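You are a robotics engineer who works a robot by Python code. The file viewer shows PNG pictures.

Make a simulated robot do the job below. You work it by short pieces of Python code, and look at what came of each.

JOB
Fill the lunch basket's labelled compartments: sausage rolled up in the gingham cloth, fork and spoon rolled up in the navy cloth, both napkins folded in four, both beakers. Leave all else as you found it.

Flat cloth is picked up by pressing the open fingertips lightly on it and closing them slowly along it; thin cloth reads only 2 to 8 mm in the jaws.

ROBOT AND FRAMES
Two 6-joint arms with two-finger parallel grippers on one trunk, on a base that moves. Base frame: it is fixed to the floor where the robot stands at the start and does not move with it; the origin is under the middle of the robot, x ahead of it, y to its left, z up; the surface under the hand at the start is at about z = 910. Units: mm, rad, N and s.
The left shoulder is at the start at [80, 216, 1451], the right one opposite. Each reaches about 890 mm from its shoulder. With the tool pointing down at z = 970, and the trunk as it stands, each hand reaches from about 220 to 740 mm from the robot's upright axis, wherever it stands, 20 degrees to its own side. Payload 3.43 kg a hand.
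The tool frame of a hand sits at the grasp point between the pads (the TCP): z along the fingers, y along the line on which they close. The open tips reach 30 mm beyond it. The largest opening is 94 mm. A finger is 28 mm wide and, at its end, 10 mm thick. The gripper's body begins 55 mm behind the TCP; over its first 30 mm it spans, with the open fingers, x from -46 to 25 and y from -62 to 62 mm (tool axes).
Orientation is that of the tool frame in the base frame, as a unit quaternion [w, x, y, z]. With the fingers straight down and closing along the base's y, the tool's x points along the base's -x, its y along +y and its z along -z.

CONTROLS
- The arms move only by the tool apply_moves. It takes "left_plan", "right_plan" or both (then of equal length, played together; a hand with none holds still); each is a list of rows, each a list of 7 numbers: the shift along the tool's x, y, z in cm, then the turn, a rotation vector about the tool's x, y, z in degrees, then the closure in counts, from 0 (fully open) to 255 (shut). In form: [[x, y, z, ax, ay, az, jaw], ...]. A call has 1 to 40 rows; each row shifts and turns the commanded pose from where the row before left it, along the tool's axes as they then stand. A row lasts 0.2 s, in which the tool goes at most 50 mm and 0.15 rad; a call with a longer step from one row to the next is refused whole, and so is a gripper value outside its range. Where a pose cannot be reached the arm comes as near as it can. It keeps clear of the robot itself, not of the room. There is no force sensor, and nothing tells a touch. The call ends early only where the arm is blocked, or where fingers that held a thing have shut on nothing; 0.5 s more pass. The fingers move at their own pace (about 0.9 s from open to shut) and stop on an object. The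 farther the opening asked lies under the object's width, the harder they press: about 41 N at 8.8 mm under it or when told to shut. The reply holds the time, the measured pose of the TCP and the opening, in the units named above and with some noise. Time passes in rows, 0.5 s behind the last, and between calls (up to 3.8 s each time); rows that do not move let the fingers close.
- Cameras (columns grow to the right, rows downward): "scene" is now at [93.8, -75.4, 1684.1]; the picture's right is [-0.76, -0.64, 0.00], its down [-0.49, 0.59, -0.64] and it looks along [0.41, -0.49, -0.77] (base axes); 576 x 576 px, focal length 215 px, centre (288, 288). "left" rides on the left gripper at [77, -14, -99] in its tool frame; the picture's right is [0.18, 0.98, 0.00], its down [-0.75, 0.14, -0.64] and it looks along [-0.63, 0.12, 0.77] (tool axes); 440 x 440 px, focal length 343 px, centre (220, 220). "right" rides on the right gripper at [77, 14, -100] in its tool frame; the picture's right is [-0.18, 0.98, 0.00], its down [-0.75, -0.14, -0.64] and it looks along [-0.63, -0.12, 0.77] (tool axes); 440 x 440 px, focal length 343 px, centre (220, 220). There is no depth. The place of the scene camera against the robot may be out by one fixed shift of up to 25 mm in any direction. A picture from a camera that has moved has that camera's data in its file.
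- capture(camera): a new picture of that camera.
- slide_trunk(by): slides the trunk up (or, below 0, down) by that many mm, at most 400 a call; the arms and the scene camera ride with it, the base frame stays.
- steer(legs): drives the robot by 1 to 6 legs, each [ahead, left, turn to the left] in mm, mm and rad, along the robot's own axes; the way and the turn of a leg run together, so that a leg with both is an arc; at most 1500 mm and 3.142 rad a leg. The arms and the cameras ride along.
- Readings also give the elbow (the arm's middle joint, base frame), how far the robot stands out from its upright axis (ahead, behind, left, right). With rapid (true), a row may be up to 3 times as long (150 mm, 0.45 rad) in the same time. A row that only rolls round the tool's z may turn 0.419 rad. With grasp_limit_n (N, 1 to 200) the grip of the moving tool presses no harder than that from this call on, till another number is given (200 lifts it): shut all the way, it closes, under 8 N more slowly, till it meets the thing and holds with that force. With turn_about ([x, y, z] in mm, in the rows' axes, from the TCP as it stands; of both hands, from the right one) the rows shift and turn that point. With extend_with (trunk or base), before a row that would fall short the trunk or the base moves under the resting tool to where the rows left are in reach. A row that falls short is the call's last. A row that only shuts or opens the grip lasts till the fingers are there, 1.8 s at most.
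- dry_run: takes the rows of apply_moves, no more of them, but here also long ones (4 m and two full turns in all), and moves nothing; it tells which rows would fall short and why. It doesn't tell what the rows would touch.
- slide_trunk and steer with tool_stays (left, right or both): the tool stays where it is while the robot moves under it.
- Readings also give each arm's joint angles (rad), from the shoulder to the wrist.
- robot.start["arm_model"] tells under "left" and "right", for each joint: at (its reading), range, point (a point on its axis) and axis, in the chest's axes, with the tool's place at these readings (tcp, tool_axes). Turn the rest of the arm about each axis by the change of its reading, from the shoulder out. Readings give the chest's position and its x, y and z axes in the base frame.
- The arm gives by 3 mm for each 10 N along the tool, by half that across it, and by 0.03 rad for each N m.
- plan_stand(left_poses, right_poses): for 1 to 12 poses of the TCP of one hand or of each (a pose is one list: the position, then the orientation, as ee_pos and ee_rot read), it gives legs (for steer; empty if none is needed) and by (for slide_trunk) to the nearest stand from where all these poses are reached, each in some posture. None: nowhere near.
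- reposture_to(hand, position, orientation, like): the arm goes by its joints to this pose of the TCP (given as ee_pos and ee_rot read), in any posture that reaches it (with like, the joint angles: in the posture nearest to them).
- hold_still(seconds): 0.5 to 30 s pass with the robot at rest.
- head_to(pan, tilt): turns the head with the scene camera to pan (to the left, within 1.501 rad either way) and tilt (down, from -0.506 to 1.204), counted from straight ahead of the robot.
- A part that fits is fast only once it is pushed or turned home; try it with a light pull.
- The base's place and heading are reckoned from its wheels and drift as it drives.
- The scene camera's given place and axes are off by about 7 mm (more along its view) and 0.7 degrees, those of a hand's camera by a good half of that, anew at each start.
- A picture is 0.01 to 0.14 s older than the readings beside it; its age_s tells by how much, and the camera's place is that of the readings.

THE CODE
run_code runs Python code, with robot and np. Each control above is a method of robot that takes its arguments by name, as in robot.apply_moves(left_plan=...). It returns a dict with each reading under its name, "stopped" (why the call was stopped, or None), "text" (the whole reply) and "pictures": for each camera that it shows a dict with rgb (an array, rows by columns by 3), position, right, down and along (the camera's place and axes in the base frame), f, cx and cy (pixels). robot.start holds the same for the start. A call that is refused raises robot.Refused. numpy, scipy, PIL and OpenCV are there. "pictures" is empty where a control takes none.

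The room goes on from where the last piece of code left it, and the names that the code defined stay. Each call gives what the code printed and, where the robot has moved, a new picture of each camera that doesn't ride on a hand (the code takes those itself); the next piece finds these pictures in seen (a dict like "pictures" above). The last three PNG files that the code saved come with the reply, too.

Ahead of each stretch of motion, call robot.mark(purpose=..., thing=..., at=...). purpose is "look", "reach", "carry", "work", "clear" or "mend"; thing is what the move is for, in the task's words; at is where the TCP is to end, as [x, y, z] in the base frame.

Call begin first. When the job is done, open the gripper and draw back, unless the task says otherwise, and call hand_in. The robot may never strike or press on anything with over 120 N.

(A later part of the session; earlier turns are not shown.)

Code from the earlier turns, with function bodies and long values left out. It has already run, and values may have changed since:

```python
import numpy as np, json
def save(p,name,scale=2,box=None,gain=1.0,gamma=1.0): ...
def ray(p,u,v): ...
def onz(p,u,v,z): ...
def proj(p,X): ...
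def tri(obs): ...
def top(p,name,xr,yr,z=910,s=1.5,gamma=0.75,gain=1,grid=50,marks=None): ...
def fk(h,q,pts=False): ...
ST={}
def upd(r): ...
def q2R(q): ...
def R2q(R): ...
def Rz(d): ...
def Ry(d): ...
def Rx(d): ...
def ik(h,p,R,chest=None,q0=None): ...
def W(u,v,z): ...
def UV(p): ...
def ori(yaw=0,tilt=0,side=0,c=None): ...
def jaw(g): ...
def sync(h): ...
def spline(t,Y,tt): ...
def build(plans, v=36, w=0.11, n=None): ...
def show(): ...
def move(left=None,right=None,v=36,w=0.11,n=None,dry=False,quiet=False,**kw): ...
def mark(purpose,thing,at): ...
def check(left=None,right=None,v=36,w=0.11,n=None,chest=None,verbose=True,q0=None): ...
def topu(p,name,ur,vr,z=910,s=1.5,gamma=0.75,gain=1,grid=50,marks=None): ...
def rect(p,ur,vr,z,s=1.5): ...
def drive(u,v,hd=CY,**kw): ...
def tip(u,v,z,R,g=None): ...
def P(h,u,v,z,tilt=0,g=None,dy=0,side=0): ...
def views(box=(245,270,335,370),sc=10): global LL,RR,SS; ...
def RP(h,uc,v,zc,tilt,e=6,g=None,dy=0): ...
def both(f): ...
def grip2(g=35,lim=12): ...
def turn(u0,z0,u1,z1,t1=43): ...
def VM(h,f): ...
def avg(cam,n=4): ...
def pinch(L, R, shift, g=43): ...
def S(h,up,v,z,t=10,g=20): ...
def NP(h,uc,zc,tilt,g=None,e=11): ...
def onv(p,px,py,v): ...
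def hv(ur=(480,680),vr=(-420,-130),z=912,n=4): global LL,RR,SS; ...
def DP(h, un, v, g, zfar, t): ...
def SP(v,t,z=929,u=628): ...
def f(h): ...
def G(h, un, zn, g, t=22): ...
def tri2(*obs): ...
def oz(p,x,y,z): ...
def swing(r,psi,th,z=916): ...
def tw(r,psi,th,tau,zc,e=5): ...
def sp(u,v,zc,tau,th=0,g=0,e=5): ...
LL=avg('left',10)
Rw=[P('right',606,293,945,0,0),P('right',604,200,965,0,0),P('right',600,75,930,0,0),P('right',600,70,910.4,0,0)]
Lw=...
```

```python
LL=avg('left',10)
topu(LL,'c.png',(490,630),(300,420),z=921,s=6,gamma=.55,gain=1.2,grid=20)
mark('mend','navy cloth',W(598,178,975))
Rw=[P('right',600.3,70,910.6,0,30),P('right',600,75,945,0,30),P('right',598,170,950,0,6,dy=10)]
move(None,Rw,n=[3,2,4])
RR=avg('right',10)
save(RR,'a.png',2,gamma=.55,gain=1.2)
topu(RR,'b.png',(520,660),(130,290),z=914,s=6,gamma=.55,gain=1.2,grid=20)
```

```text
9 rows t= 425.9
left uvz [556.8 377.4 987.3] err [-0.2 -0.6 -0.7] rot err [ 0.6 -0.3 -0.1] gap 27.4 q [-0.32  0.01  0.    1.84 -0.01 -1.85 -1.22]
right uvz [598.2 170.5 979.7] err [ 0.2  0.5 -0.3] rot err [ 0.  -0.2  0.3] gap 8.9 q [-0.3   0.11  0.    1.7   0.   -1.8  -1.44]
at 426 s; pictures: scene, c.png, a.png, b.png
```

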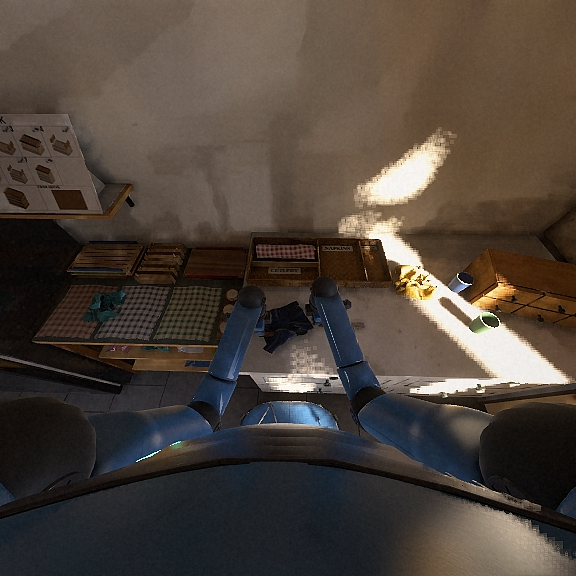

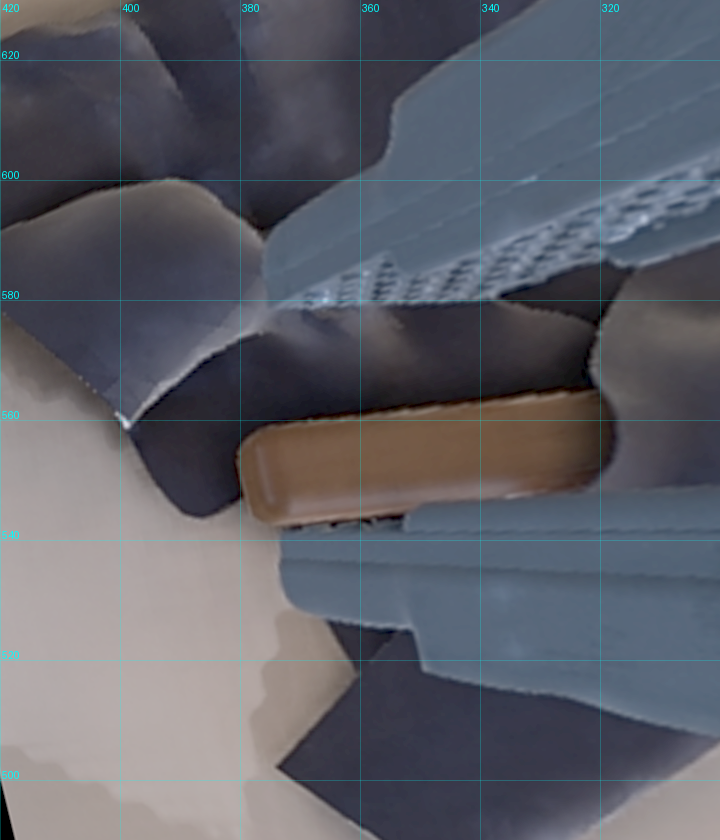

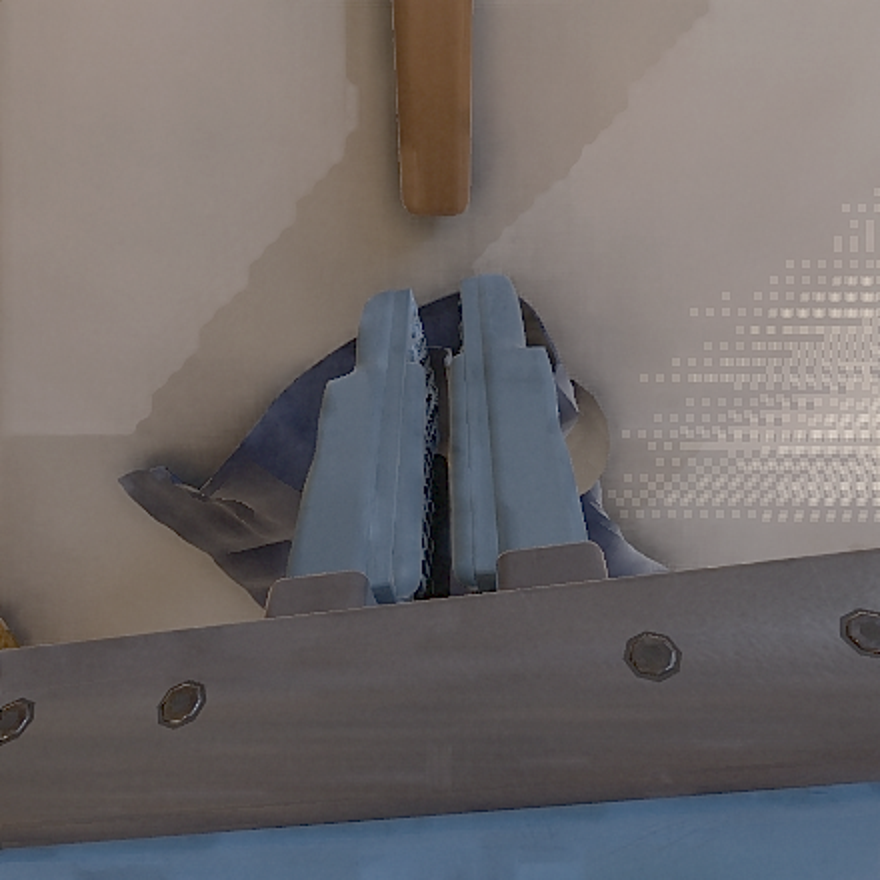

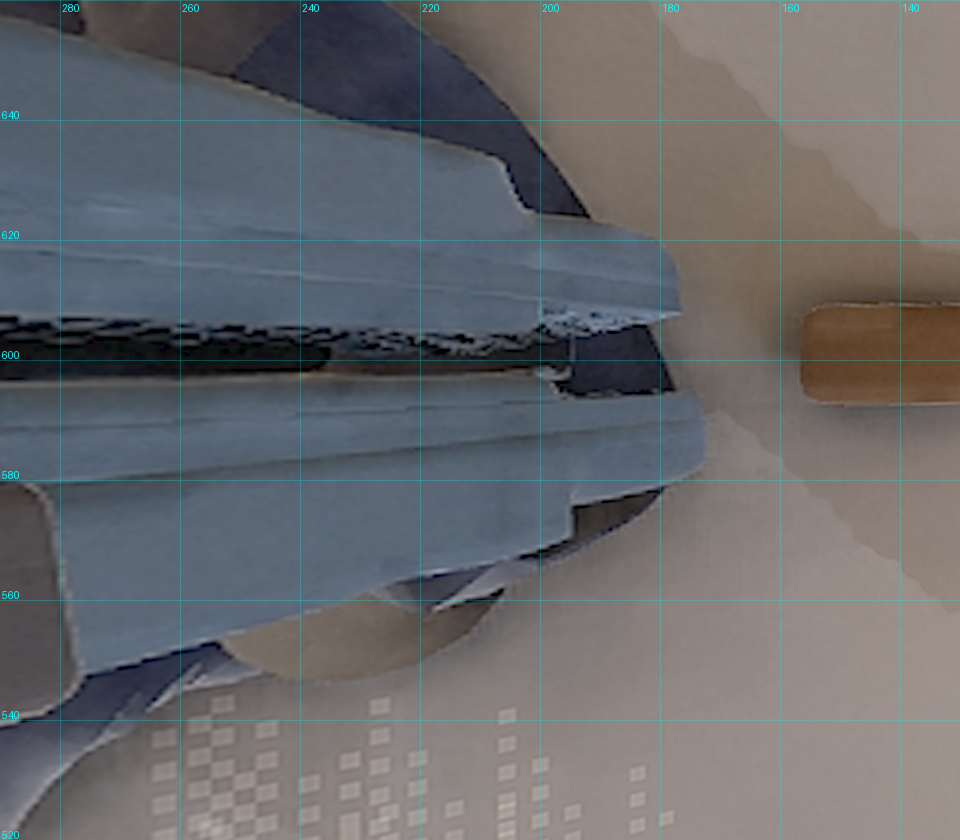

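```python
mark('mend','spoon',W(553,360,942))
Lw=[P('left',553.3,361,940,0,25,dy=6),P('left',553,360,920,0,25,dy=6),P('left',553,360,912.2,0,25,dy=6)]
Rw=[P('right',599,184,938,0,0,dy=5),P('right',599,186,918,0,0,dy=5),P('right',599,186,905,0,0,dy=5)]
move(Lw,Rw,v=[20,15,6],quiet=True)
move([P('left',553,360,912.4,0,0,dy=6)],None,n=[1],grasp_limit_n=35)
hv((460,720),(140,460),914,6)
```

```text
1 rows t= 428.9
left uvz [552.3 359.8 942.3] err [-0.7 -0.2 -0.1] rot err [ 0.2  0.1 -0.3] gap 14.8 q [-0.36  0.    0.    1.7  -0.   -1.71 -1.13]
right uvz [599.8 186.3 941.9] err [0.8 0.3 6.9] rot err [ 0.5 -0.5  0.2] gap 0.0 q [-0.33  0.12  0.    1.56  0.01 -1.68 -1.31]
at 429 s; pictures: scene, a.png, b.png
```

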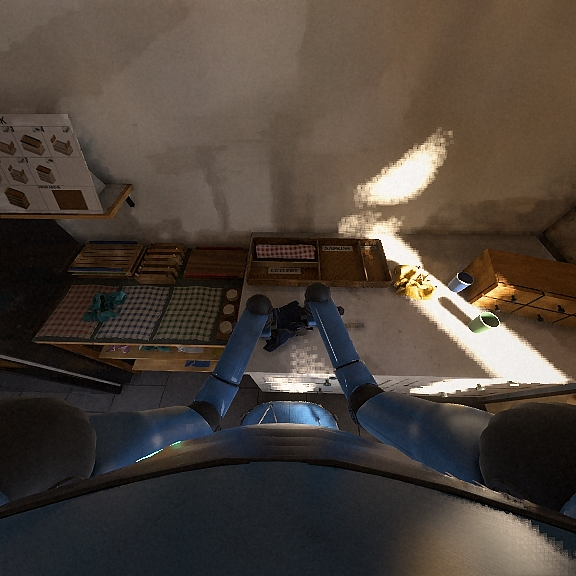

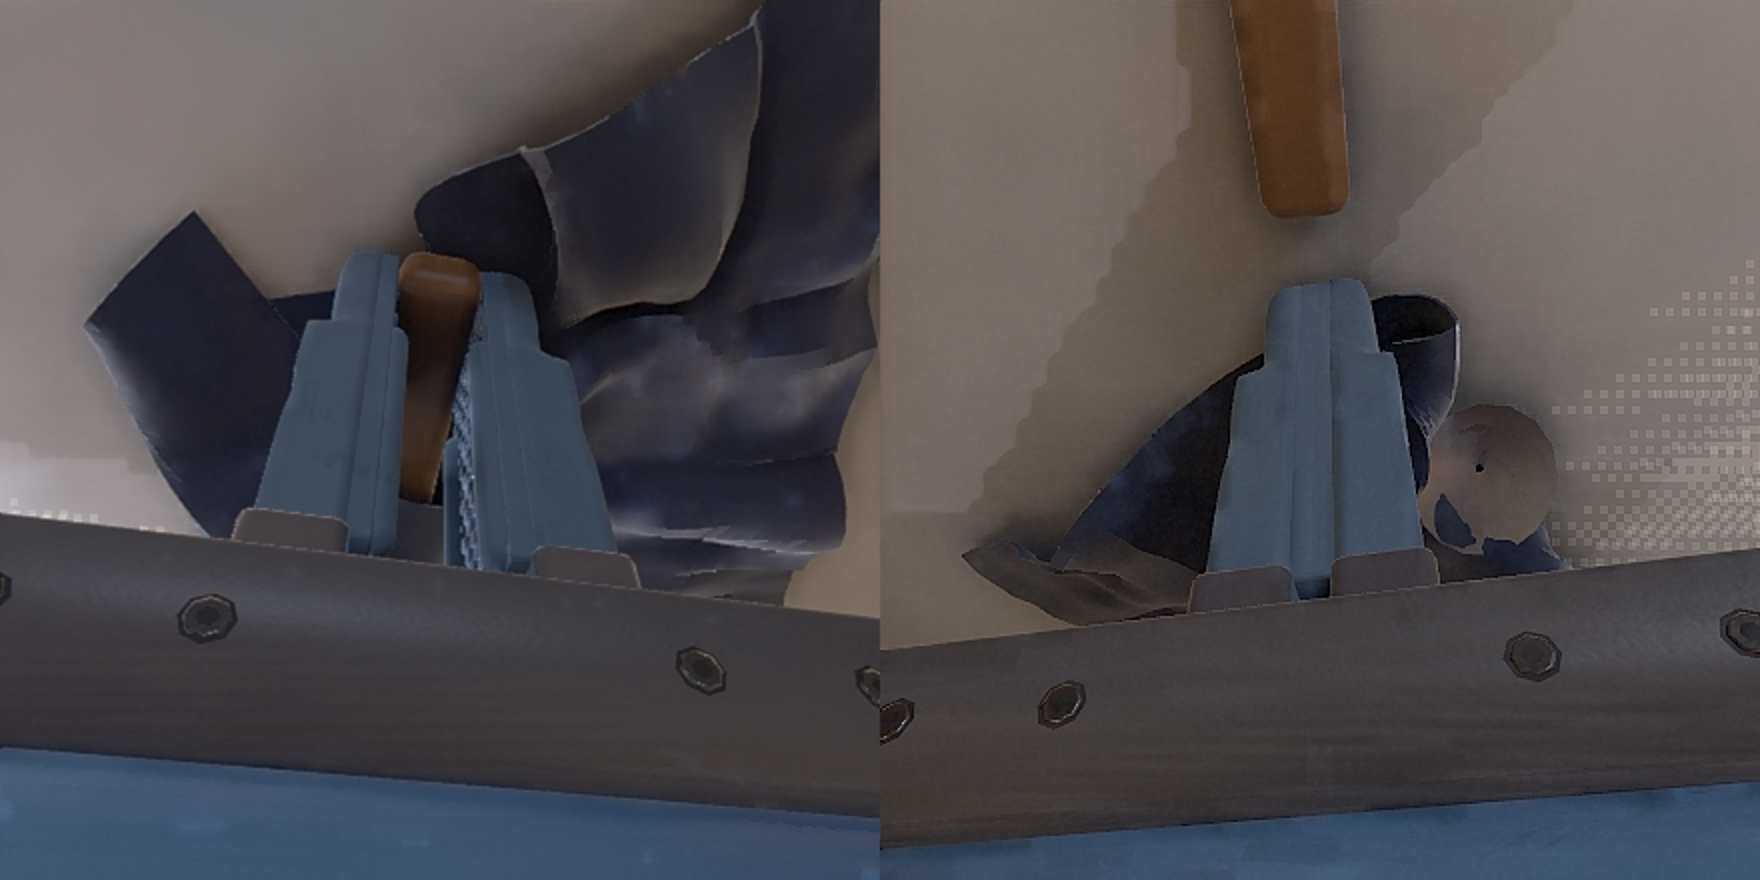

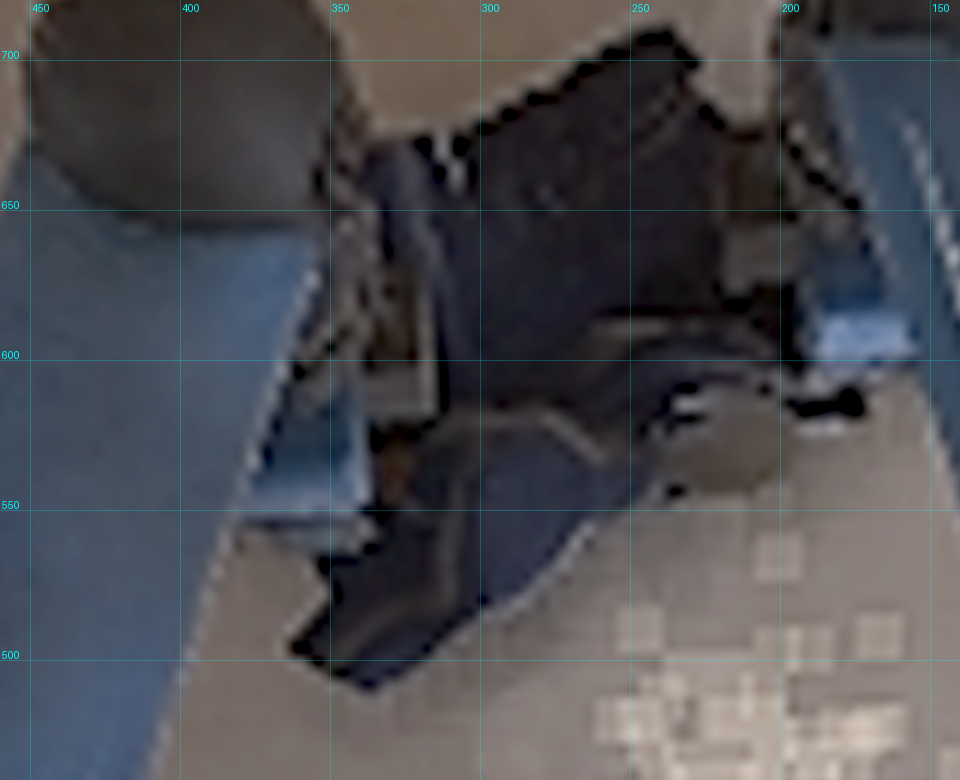

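```python
mark('mend','spoon',W(590,420,948))
def step(w_,n=2):
    move([w_],None,n=[n],quiet=True)
    e=UV(ST['left_ee_pos'])-UV(w_[0]); print(UV(w_[0]).round(0),e.round(1),ST['left_finger_gap'],UV(ST['right_ee_pos']).round(1)); return np.hypot(e[0],e[1])
for u_,v_,d_ in ((572,378,6),(586,392,4),(592,402,3)):
    if step(P('left',u_,v_,914.5,0,0,dy=d_),3)>2.5: break
hv((460,720),(140,460),914,6)
```

```text
[572. 378. 944.] [-0.4  0.2 -0.4] 14.8 [599.8 186.3 941.9]
[586. 392. 944.] [-0.9  0.  -0.7] 14.8 [599.9 186.3 941.9]
[592. 402. 944.] [-1.2 -0.7 -0.9] 14.8 [600.3 187.2 941.9]
at 433 s; pictures: scene, a.png, b.png
```

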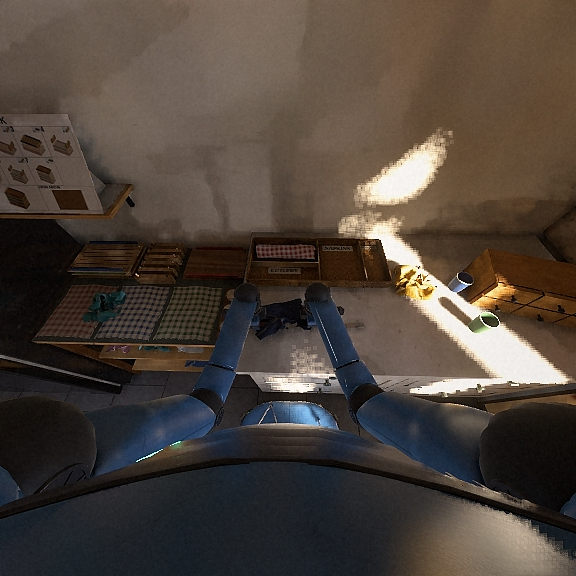

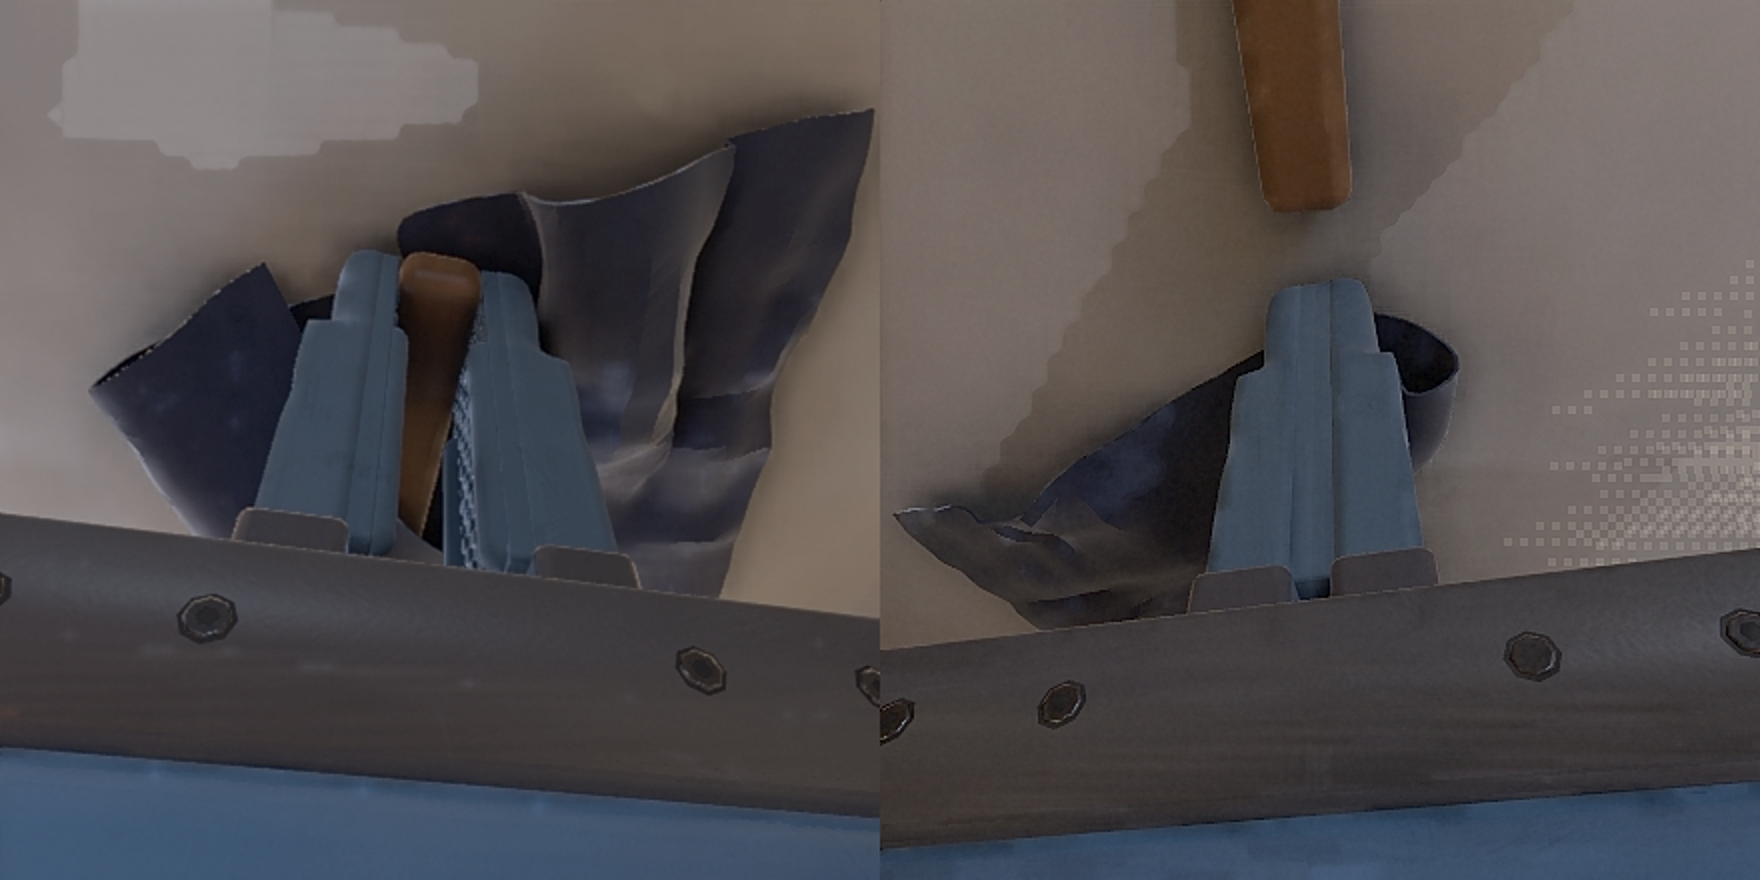

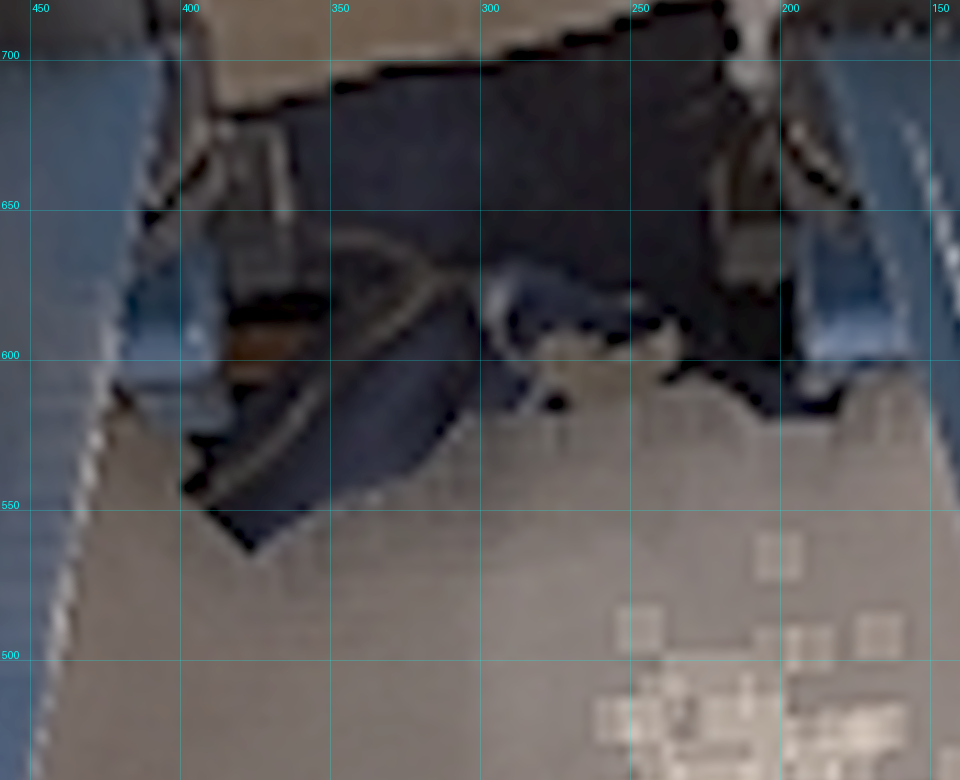

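```python
Lw=[sp(592,398,924,12,-2,e=4),sp(592,396,930,35,0,e=4),sp(592,396,934,56,0,e=4)]
print(check(Lw+[sp(592,450,934,56,0,e=4)],None))
move(Lw,None,quiet=True,w=0.13)
for v_ in (406,412,418,424,430):
    if step(sp(592,v_,934,56,0,e=4),1)>3.6: break
hv((460,740),(140,480),918,6)
```

```text
left 12 rows; bad [] [] qmin [-0.44 -0.43  0.    1.62 -0.68 -1.7  -1.31] qmax [-0.18  0.08  0.    1.88  0.   -0.43 -0.73] maxstep 0.29 elbow zmin 1139
True
[570. 406. 949.] [-0.5 -0.8 -0.6] 14.8 [600.4 187.5 941.9]
[570. 412. 949.] [-0.4 -1.  -1.1] 14.8 [600.6 188.2 941.9]
[570. 418. 949.] [ 0.3  0.1 -0.7] 14.8 [600.6 188.2 941.9]
[570. 424. 949.] [ 0.3 -0.6  0.1] 14.8 [600.6 188.2 941.9]
[570. 430. 949.] [ 0.1 -0.6  0.3] 14.8 [600.5 188.3 941.9]
at 439 s; pictures: scene, a.png, b.png
```

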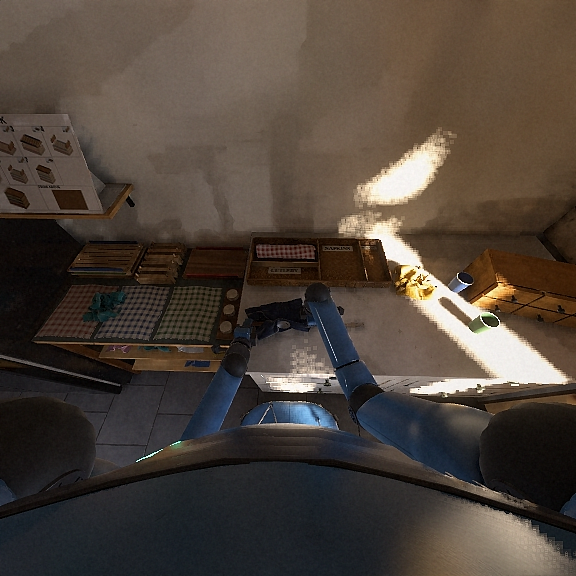

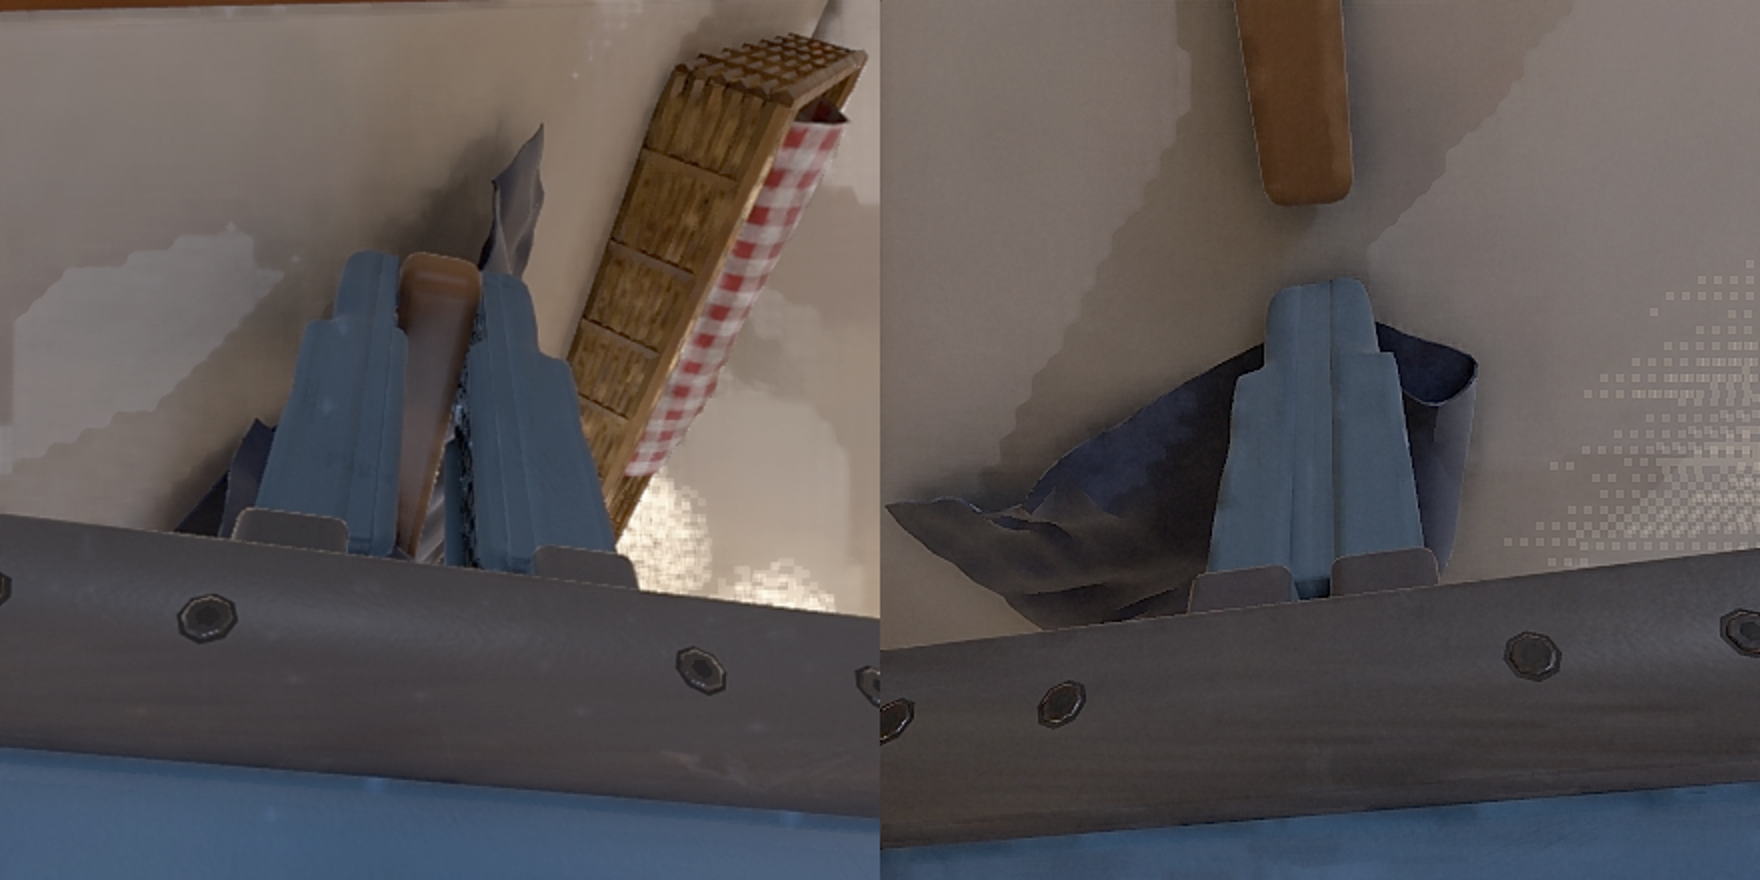

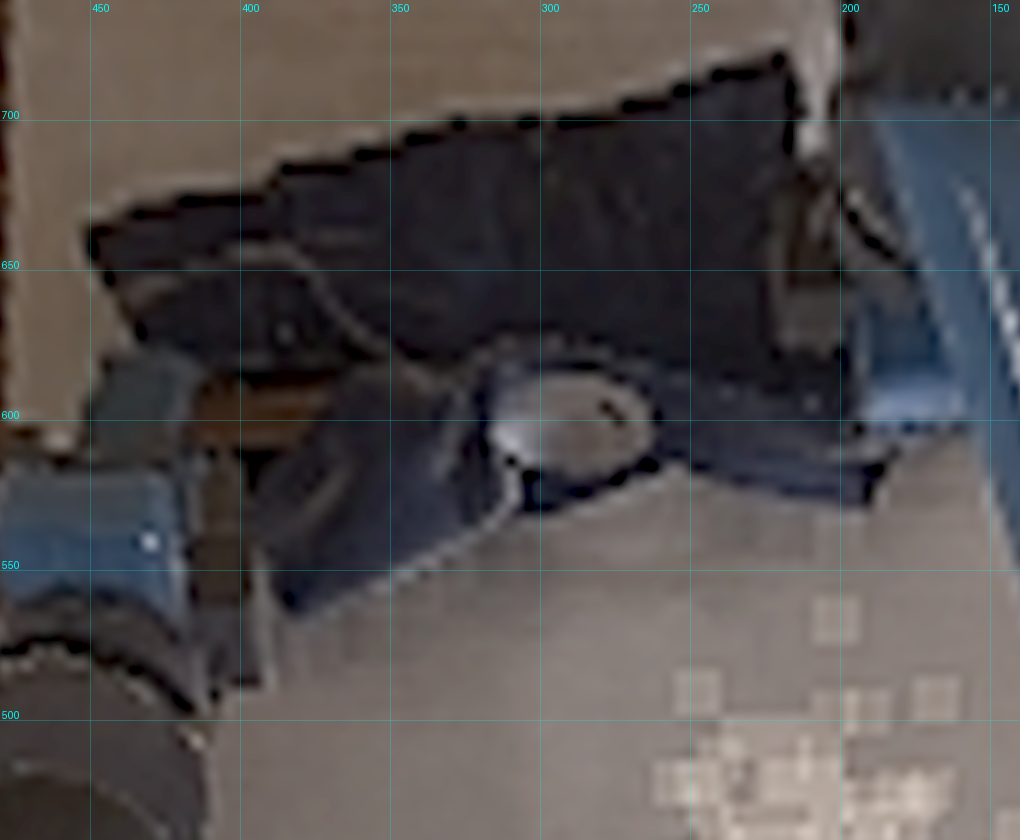

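```python
move(None,[P('right',599,186,901,0,0,dy=5)],n=[1],quiet=True)
for v_ in (437,443,449,455,461):
    if step(sp(592,v_,932,56,0,e=4),1)>3.6: break
show()
hv((460,740),(140,480),918,6)
```

```text
[570. 437. 947.] [-0.2  0.3 -0.3] 14.8 [600.6 188.4 941.7]
[570. 443. 947.] [ 0.2 -0.6  0.1] 14.8 [600.6 188.4 941.7]
[570. 449. 947.] [ 0.2 -0.4 -0. ] 14.8 [600.6 188.4 941.7]
[570. 455. 947.] [ 0.4 -0.   0.1] 14.8 [600.6 188.4 941.7]
[570. 461. 947.] [-0.3  0.2  0.1] 14.8 [600.6 188.4 941.7]
left uvz [570.2 461.2 946.6] err [-0.3  0.2  0.1] rot err [ 0.5 -0.2  0.1] gap 14.8 q [-0.13 -0.43  0.    1.81 -0.24 -0.41 -1.29]
right uvz [600.6 188.4 941.7] err [ 1.6  2.4 10.7] rot err [ 0.9 -0.6  0.2] gap 0.0 q [-0.33  0.12  0.    1.56  0.01 -1.67 -1.32]
at 443 s; pictures: scene, a.png, b.png
```

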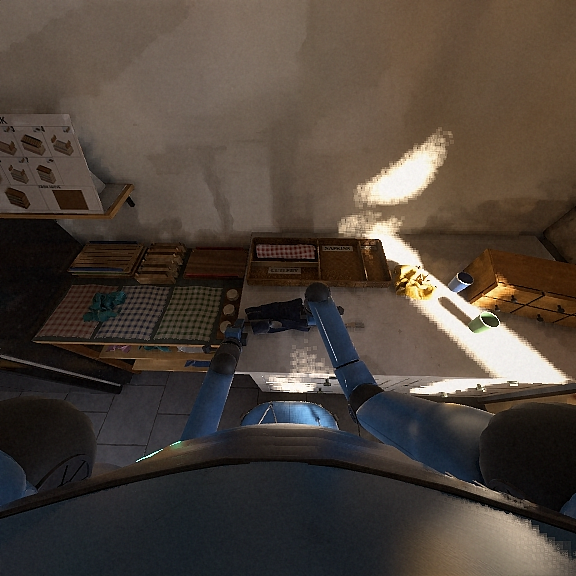

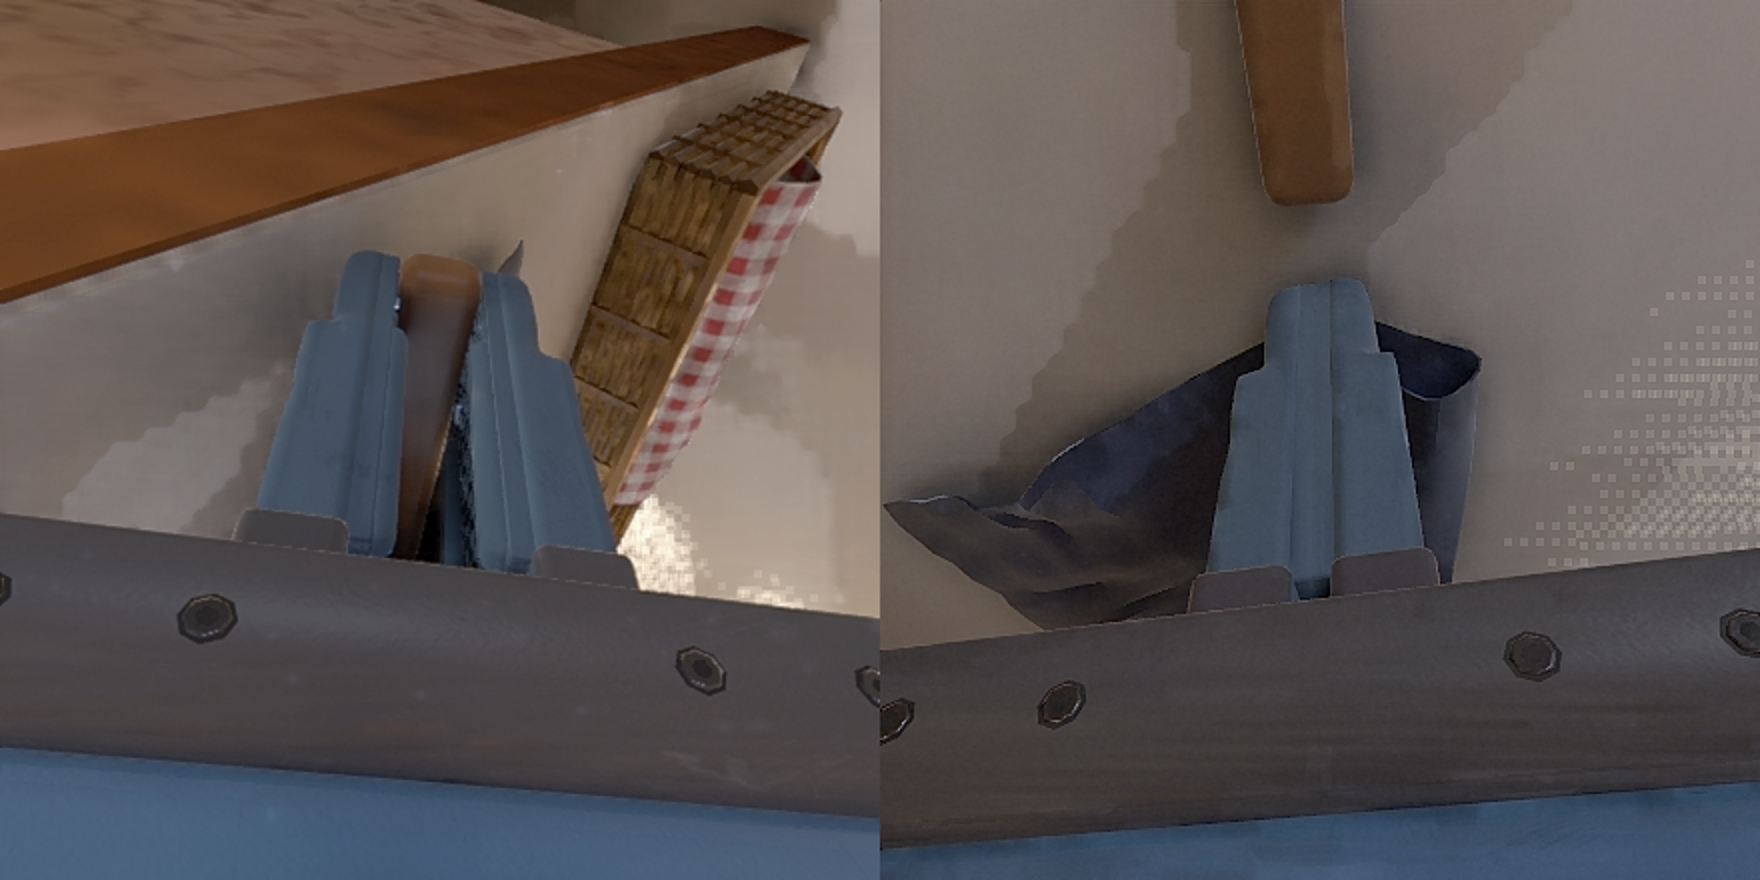

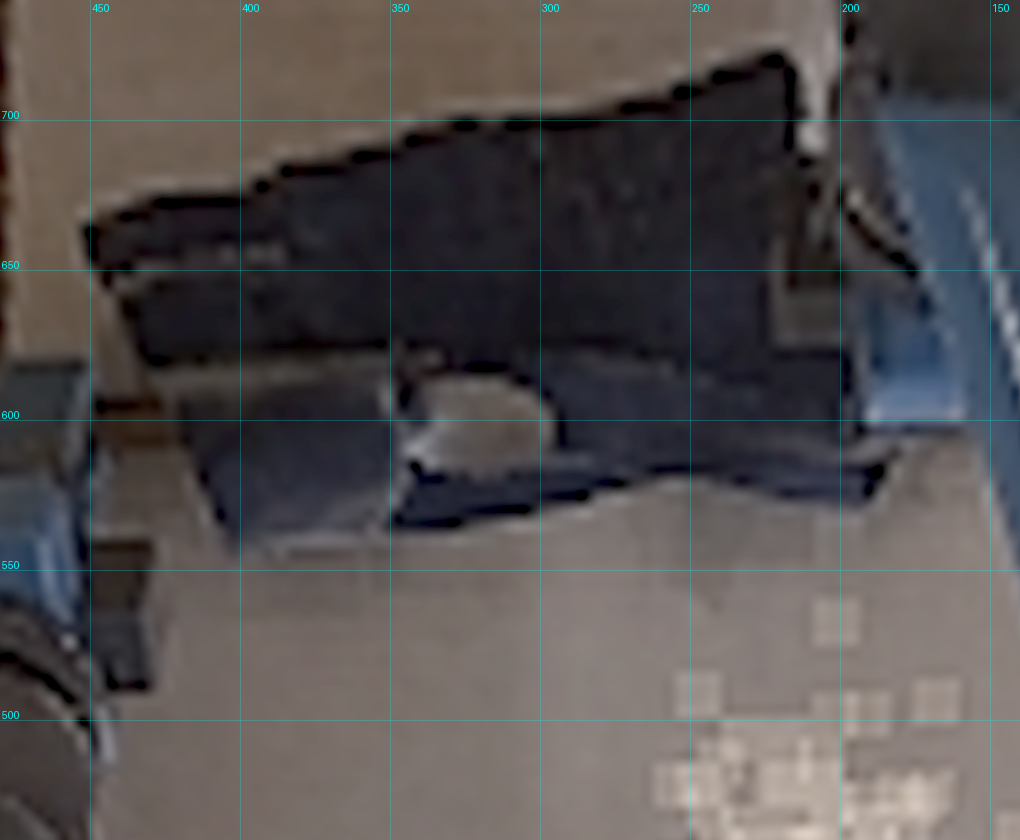

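```python
print(check([sp(592,560,932,56,0,e=4)],None,v=15))
for v_ in (480,500,520,540,560):
    if step(sp(592,v_,932,56,0,e=4),2)>2.8: break
show()
hv((460,740),(160,560),918,6)
```

```text
left 7 rows; bad [] [] qmin [-0.12 -0.43  0.    1.78 -0.22 -0.56 -2.39] qmax [ 0.39 -0.39  0.    1.81  0.66 -0.4  -1.31] maxstep 0.23 elbow zmin 1154
True
[570. 480. 947.] [0.5 0.1 0.5] 14.8 [600.6 188.4 941.7]
[570. 500. 947.] [-0.6 -0.2 -0.2] 14.8 [600.6 188.4 941.7]
[570. 520. 947.] [ 0.5 -0.6  0.7] 14.8 [600.6 188.4 941.7]
[570. 540. 947.] [ 0.2 -0.7  0.8] 14.8 [600.6 188.4 941.7]
[570. 560. 947.] [0.1 0.6 1.4] 14.8 [600.6 188.4 941.7]
left uvz [570.5 560.6 947.9] err [0.1 0.6 1.4] rot err [ 0.5 -0.3 -0. ] gap 14.8 q [ 0.39 -0.39  0.    1.78  0.66 -0.55 -2.4 ]
right uvz [600.6 188.4 941.7] err [ 1.6  2.4 10.7] rot err [ 0.9 -0.6  0.2] gap 0.0 q [-0.33  0.12  0.    1.56  0.01 -1.67 -1.32]
at 448 s; pictures: scene, a.png, b.png
```

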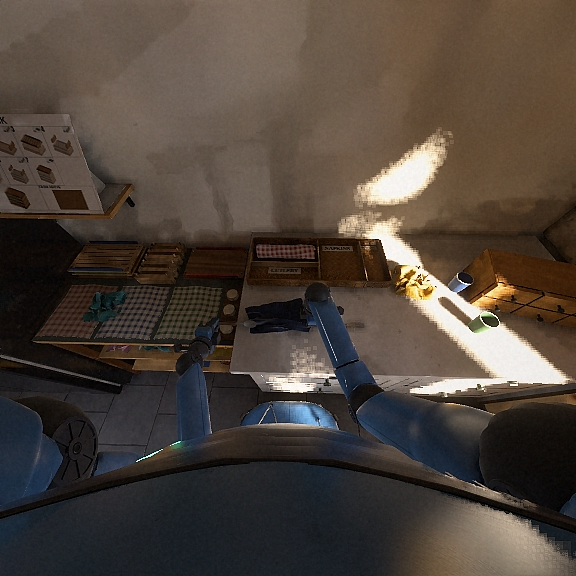

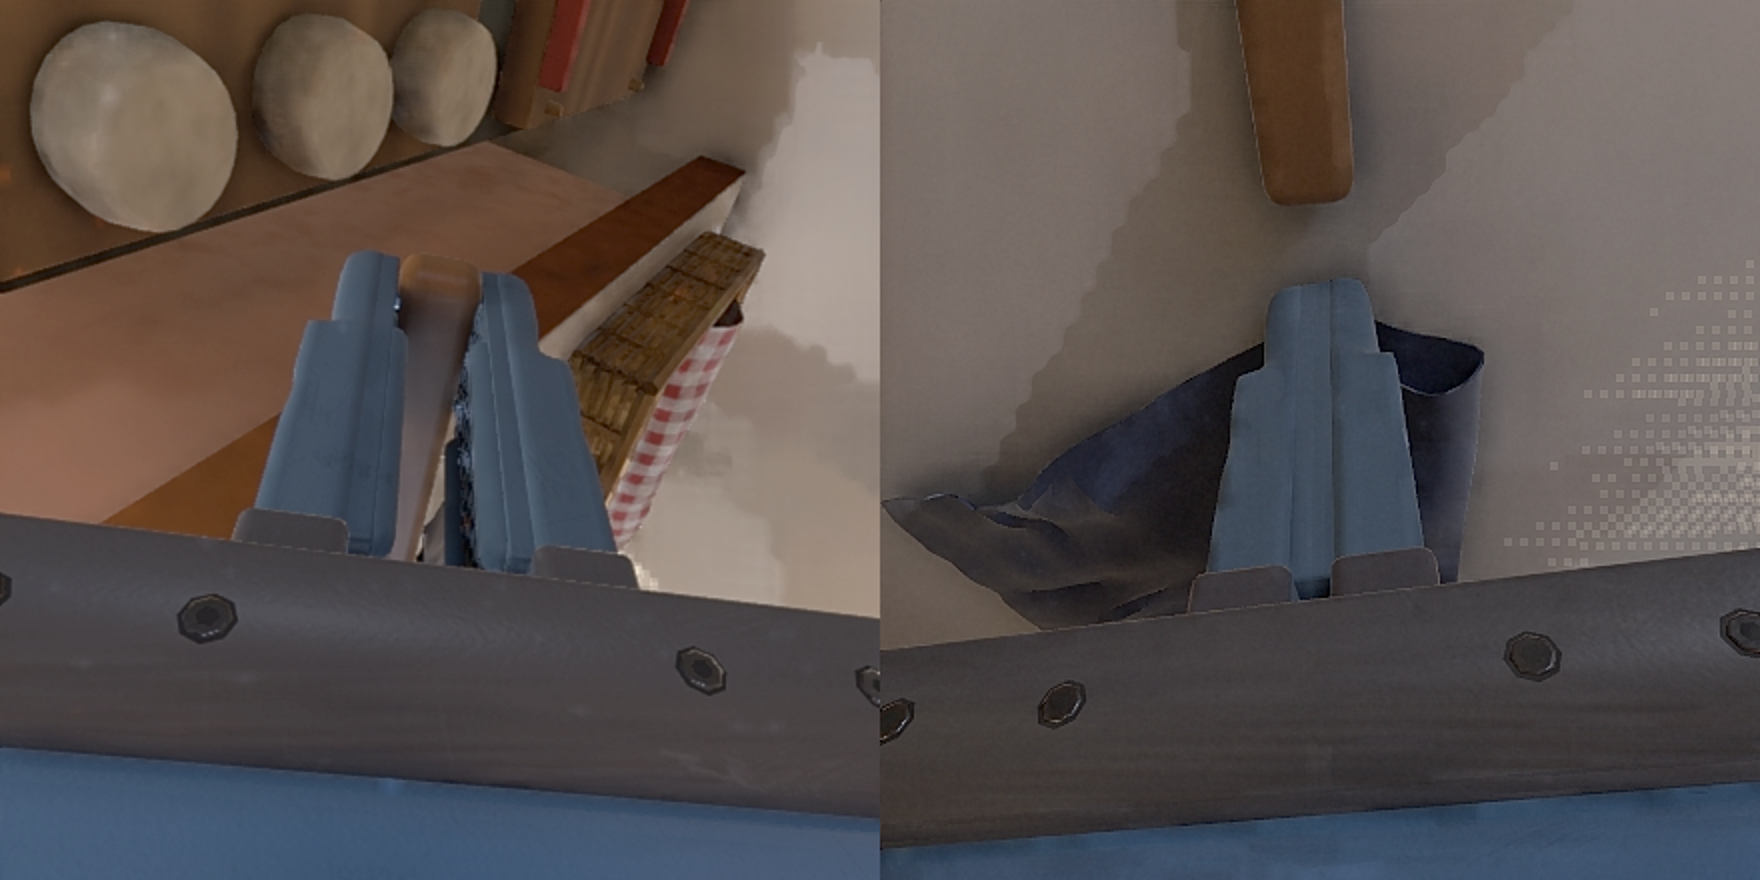

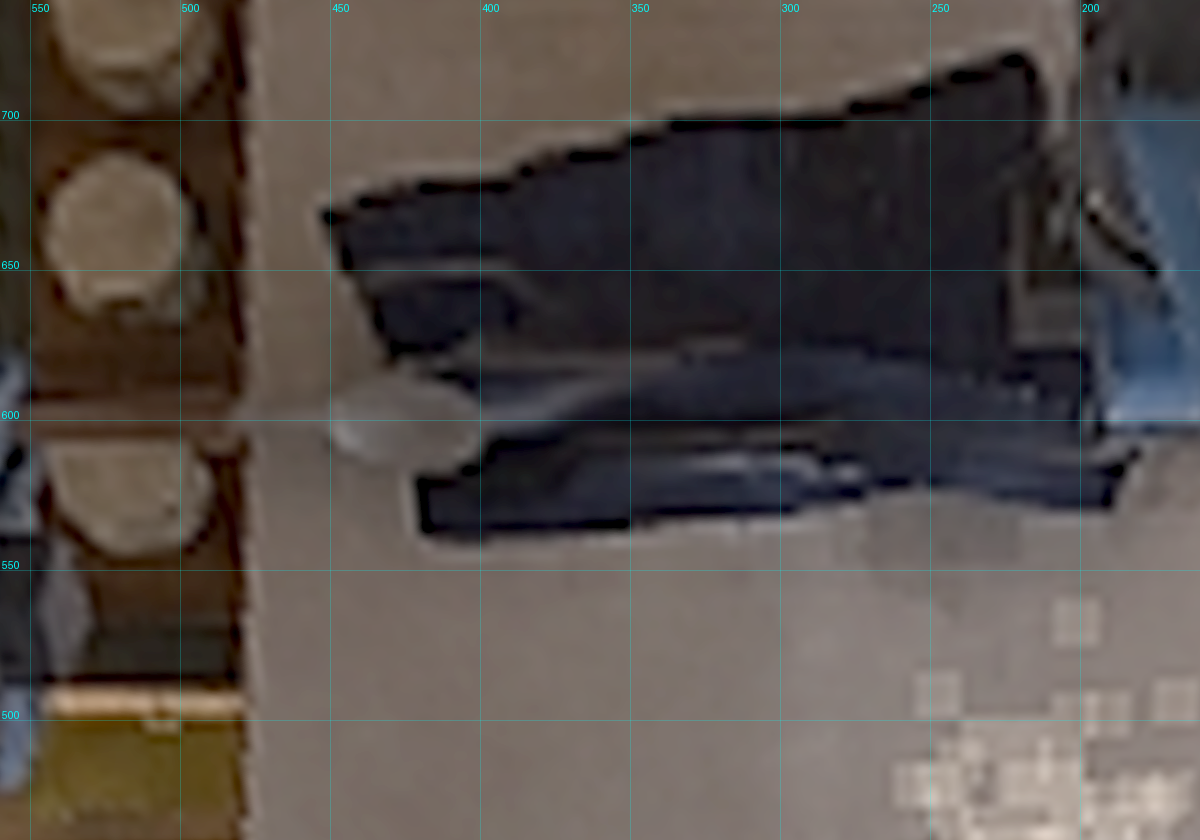

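```python
Lw=[sp(592,555,965,45,0,e=4),P('left',596,400,975,12,0),P('left',601,200,955,0,0),P('left',601,143,932,0,0)]
Rw=[P('right',600,185,950,0,0,dy=5),P('right',615,90,975,0,20),P('right',625,-30,975,0,35),P('right',625,-50,975,0,43)]
print(check(Lw,Rw,v=45,w=0.13))
mark('mend','spoon',Lw[-1][0])
move(Lw,Rw,v=45,w=0.13)
hv((520,700),(-80,240),918,8)
```

```text
left 14 rows; bad [] [] qmin [-0.73 -0.39  0.    1.13 -0.05 -1.79 -2.39] qmax [ 0.39  0.46  0.    2.04  0.66 -0.56 -0.85] maxstep 0.21 elbow zmin 1139
right 14 rows; bad [] [] qmin [-0.33  0.12  0.    1.52  0.   -1.88 -1.81] qmax [ 0.26  0.18  0.    1.75  0.   -1.65 -1.31] maxstep 0.08 elbow zmin 1148
True
14 rows t= 451.0
left uvz [601.6 142.8 959.4] err [ 0.6 -0.2 -2.6] rot err [ 0.5 -0.  -0. ] gap 14.8 q [-0.74  0.46  0.    1.13 -0.01 -1.6  -0.85]
right uvz [ 626.5  -50.5 1004.8] err [ 1.5 -0.5 -0.2] rot err [ 0.5 -0.2  0.5] gap 42.9 q [ 0.26  0.18  0.    1.69  0.01 -1.87 -1.82]
at 451 s; pictures: scene, a.png, b.png
```

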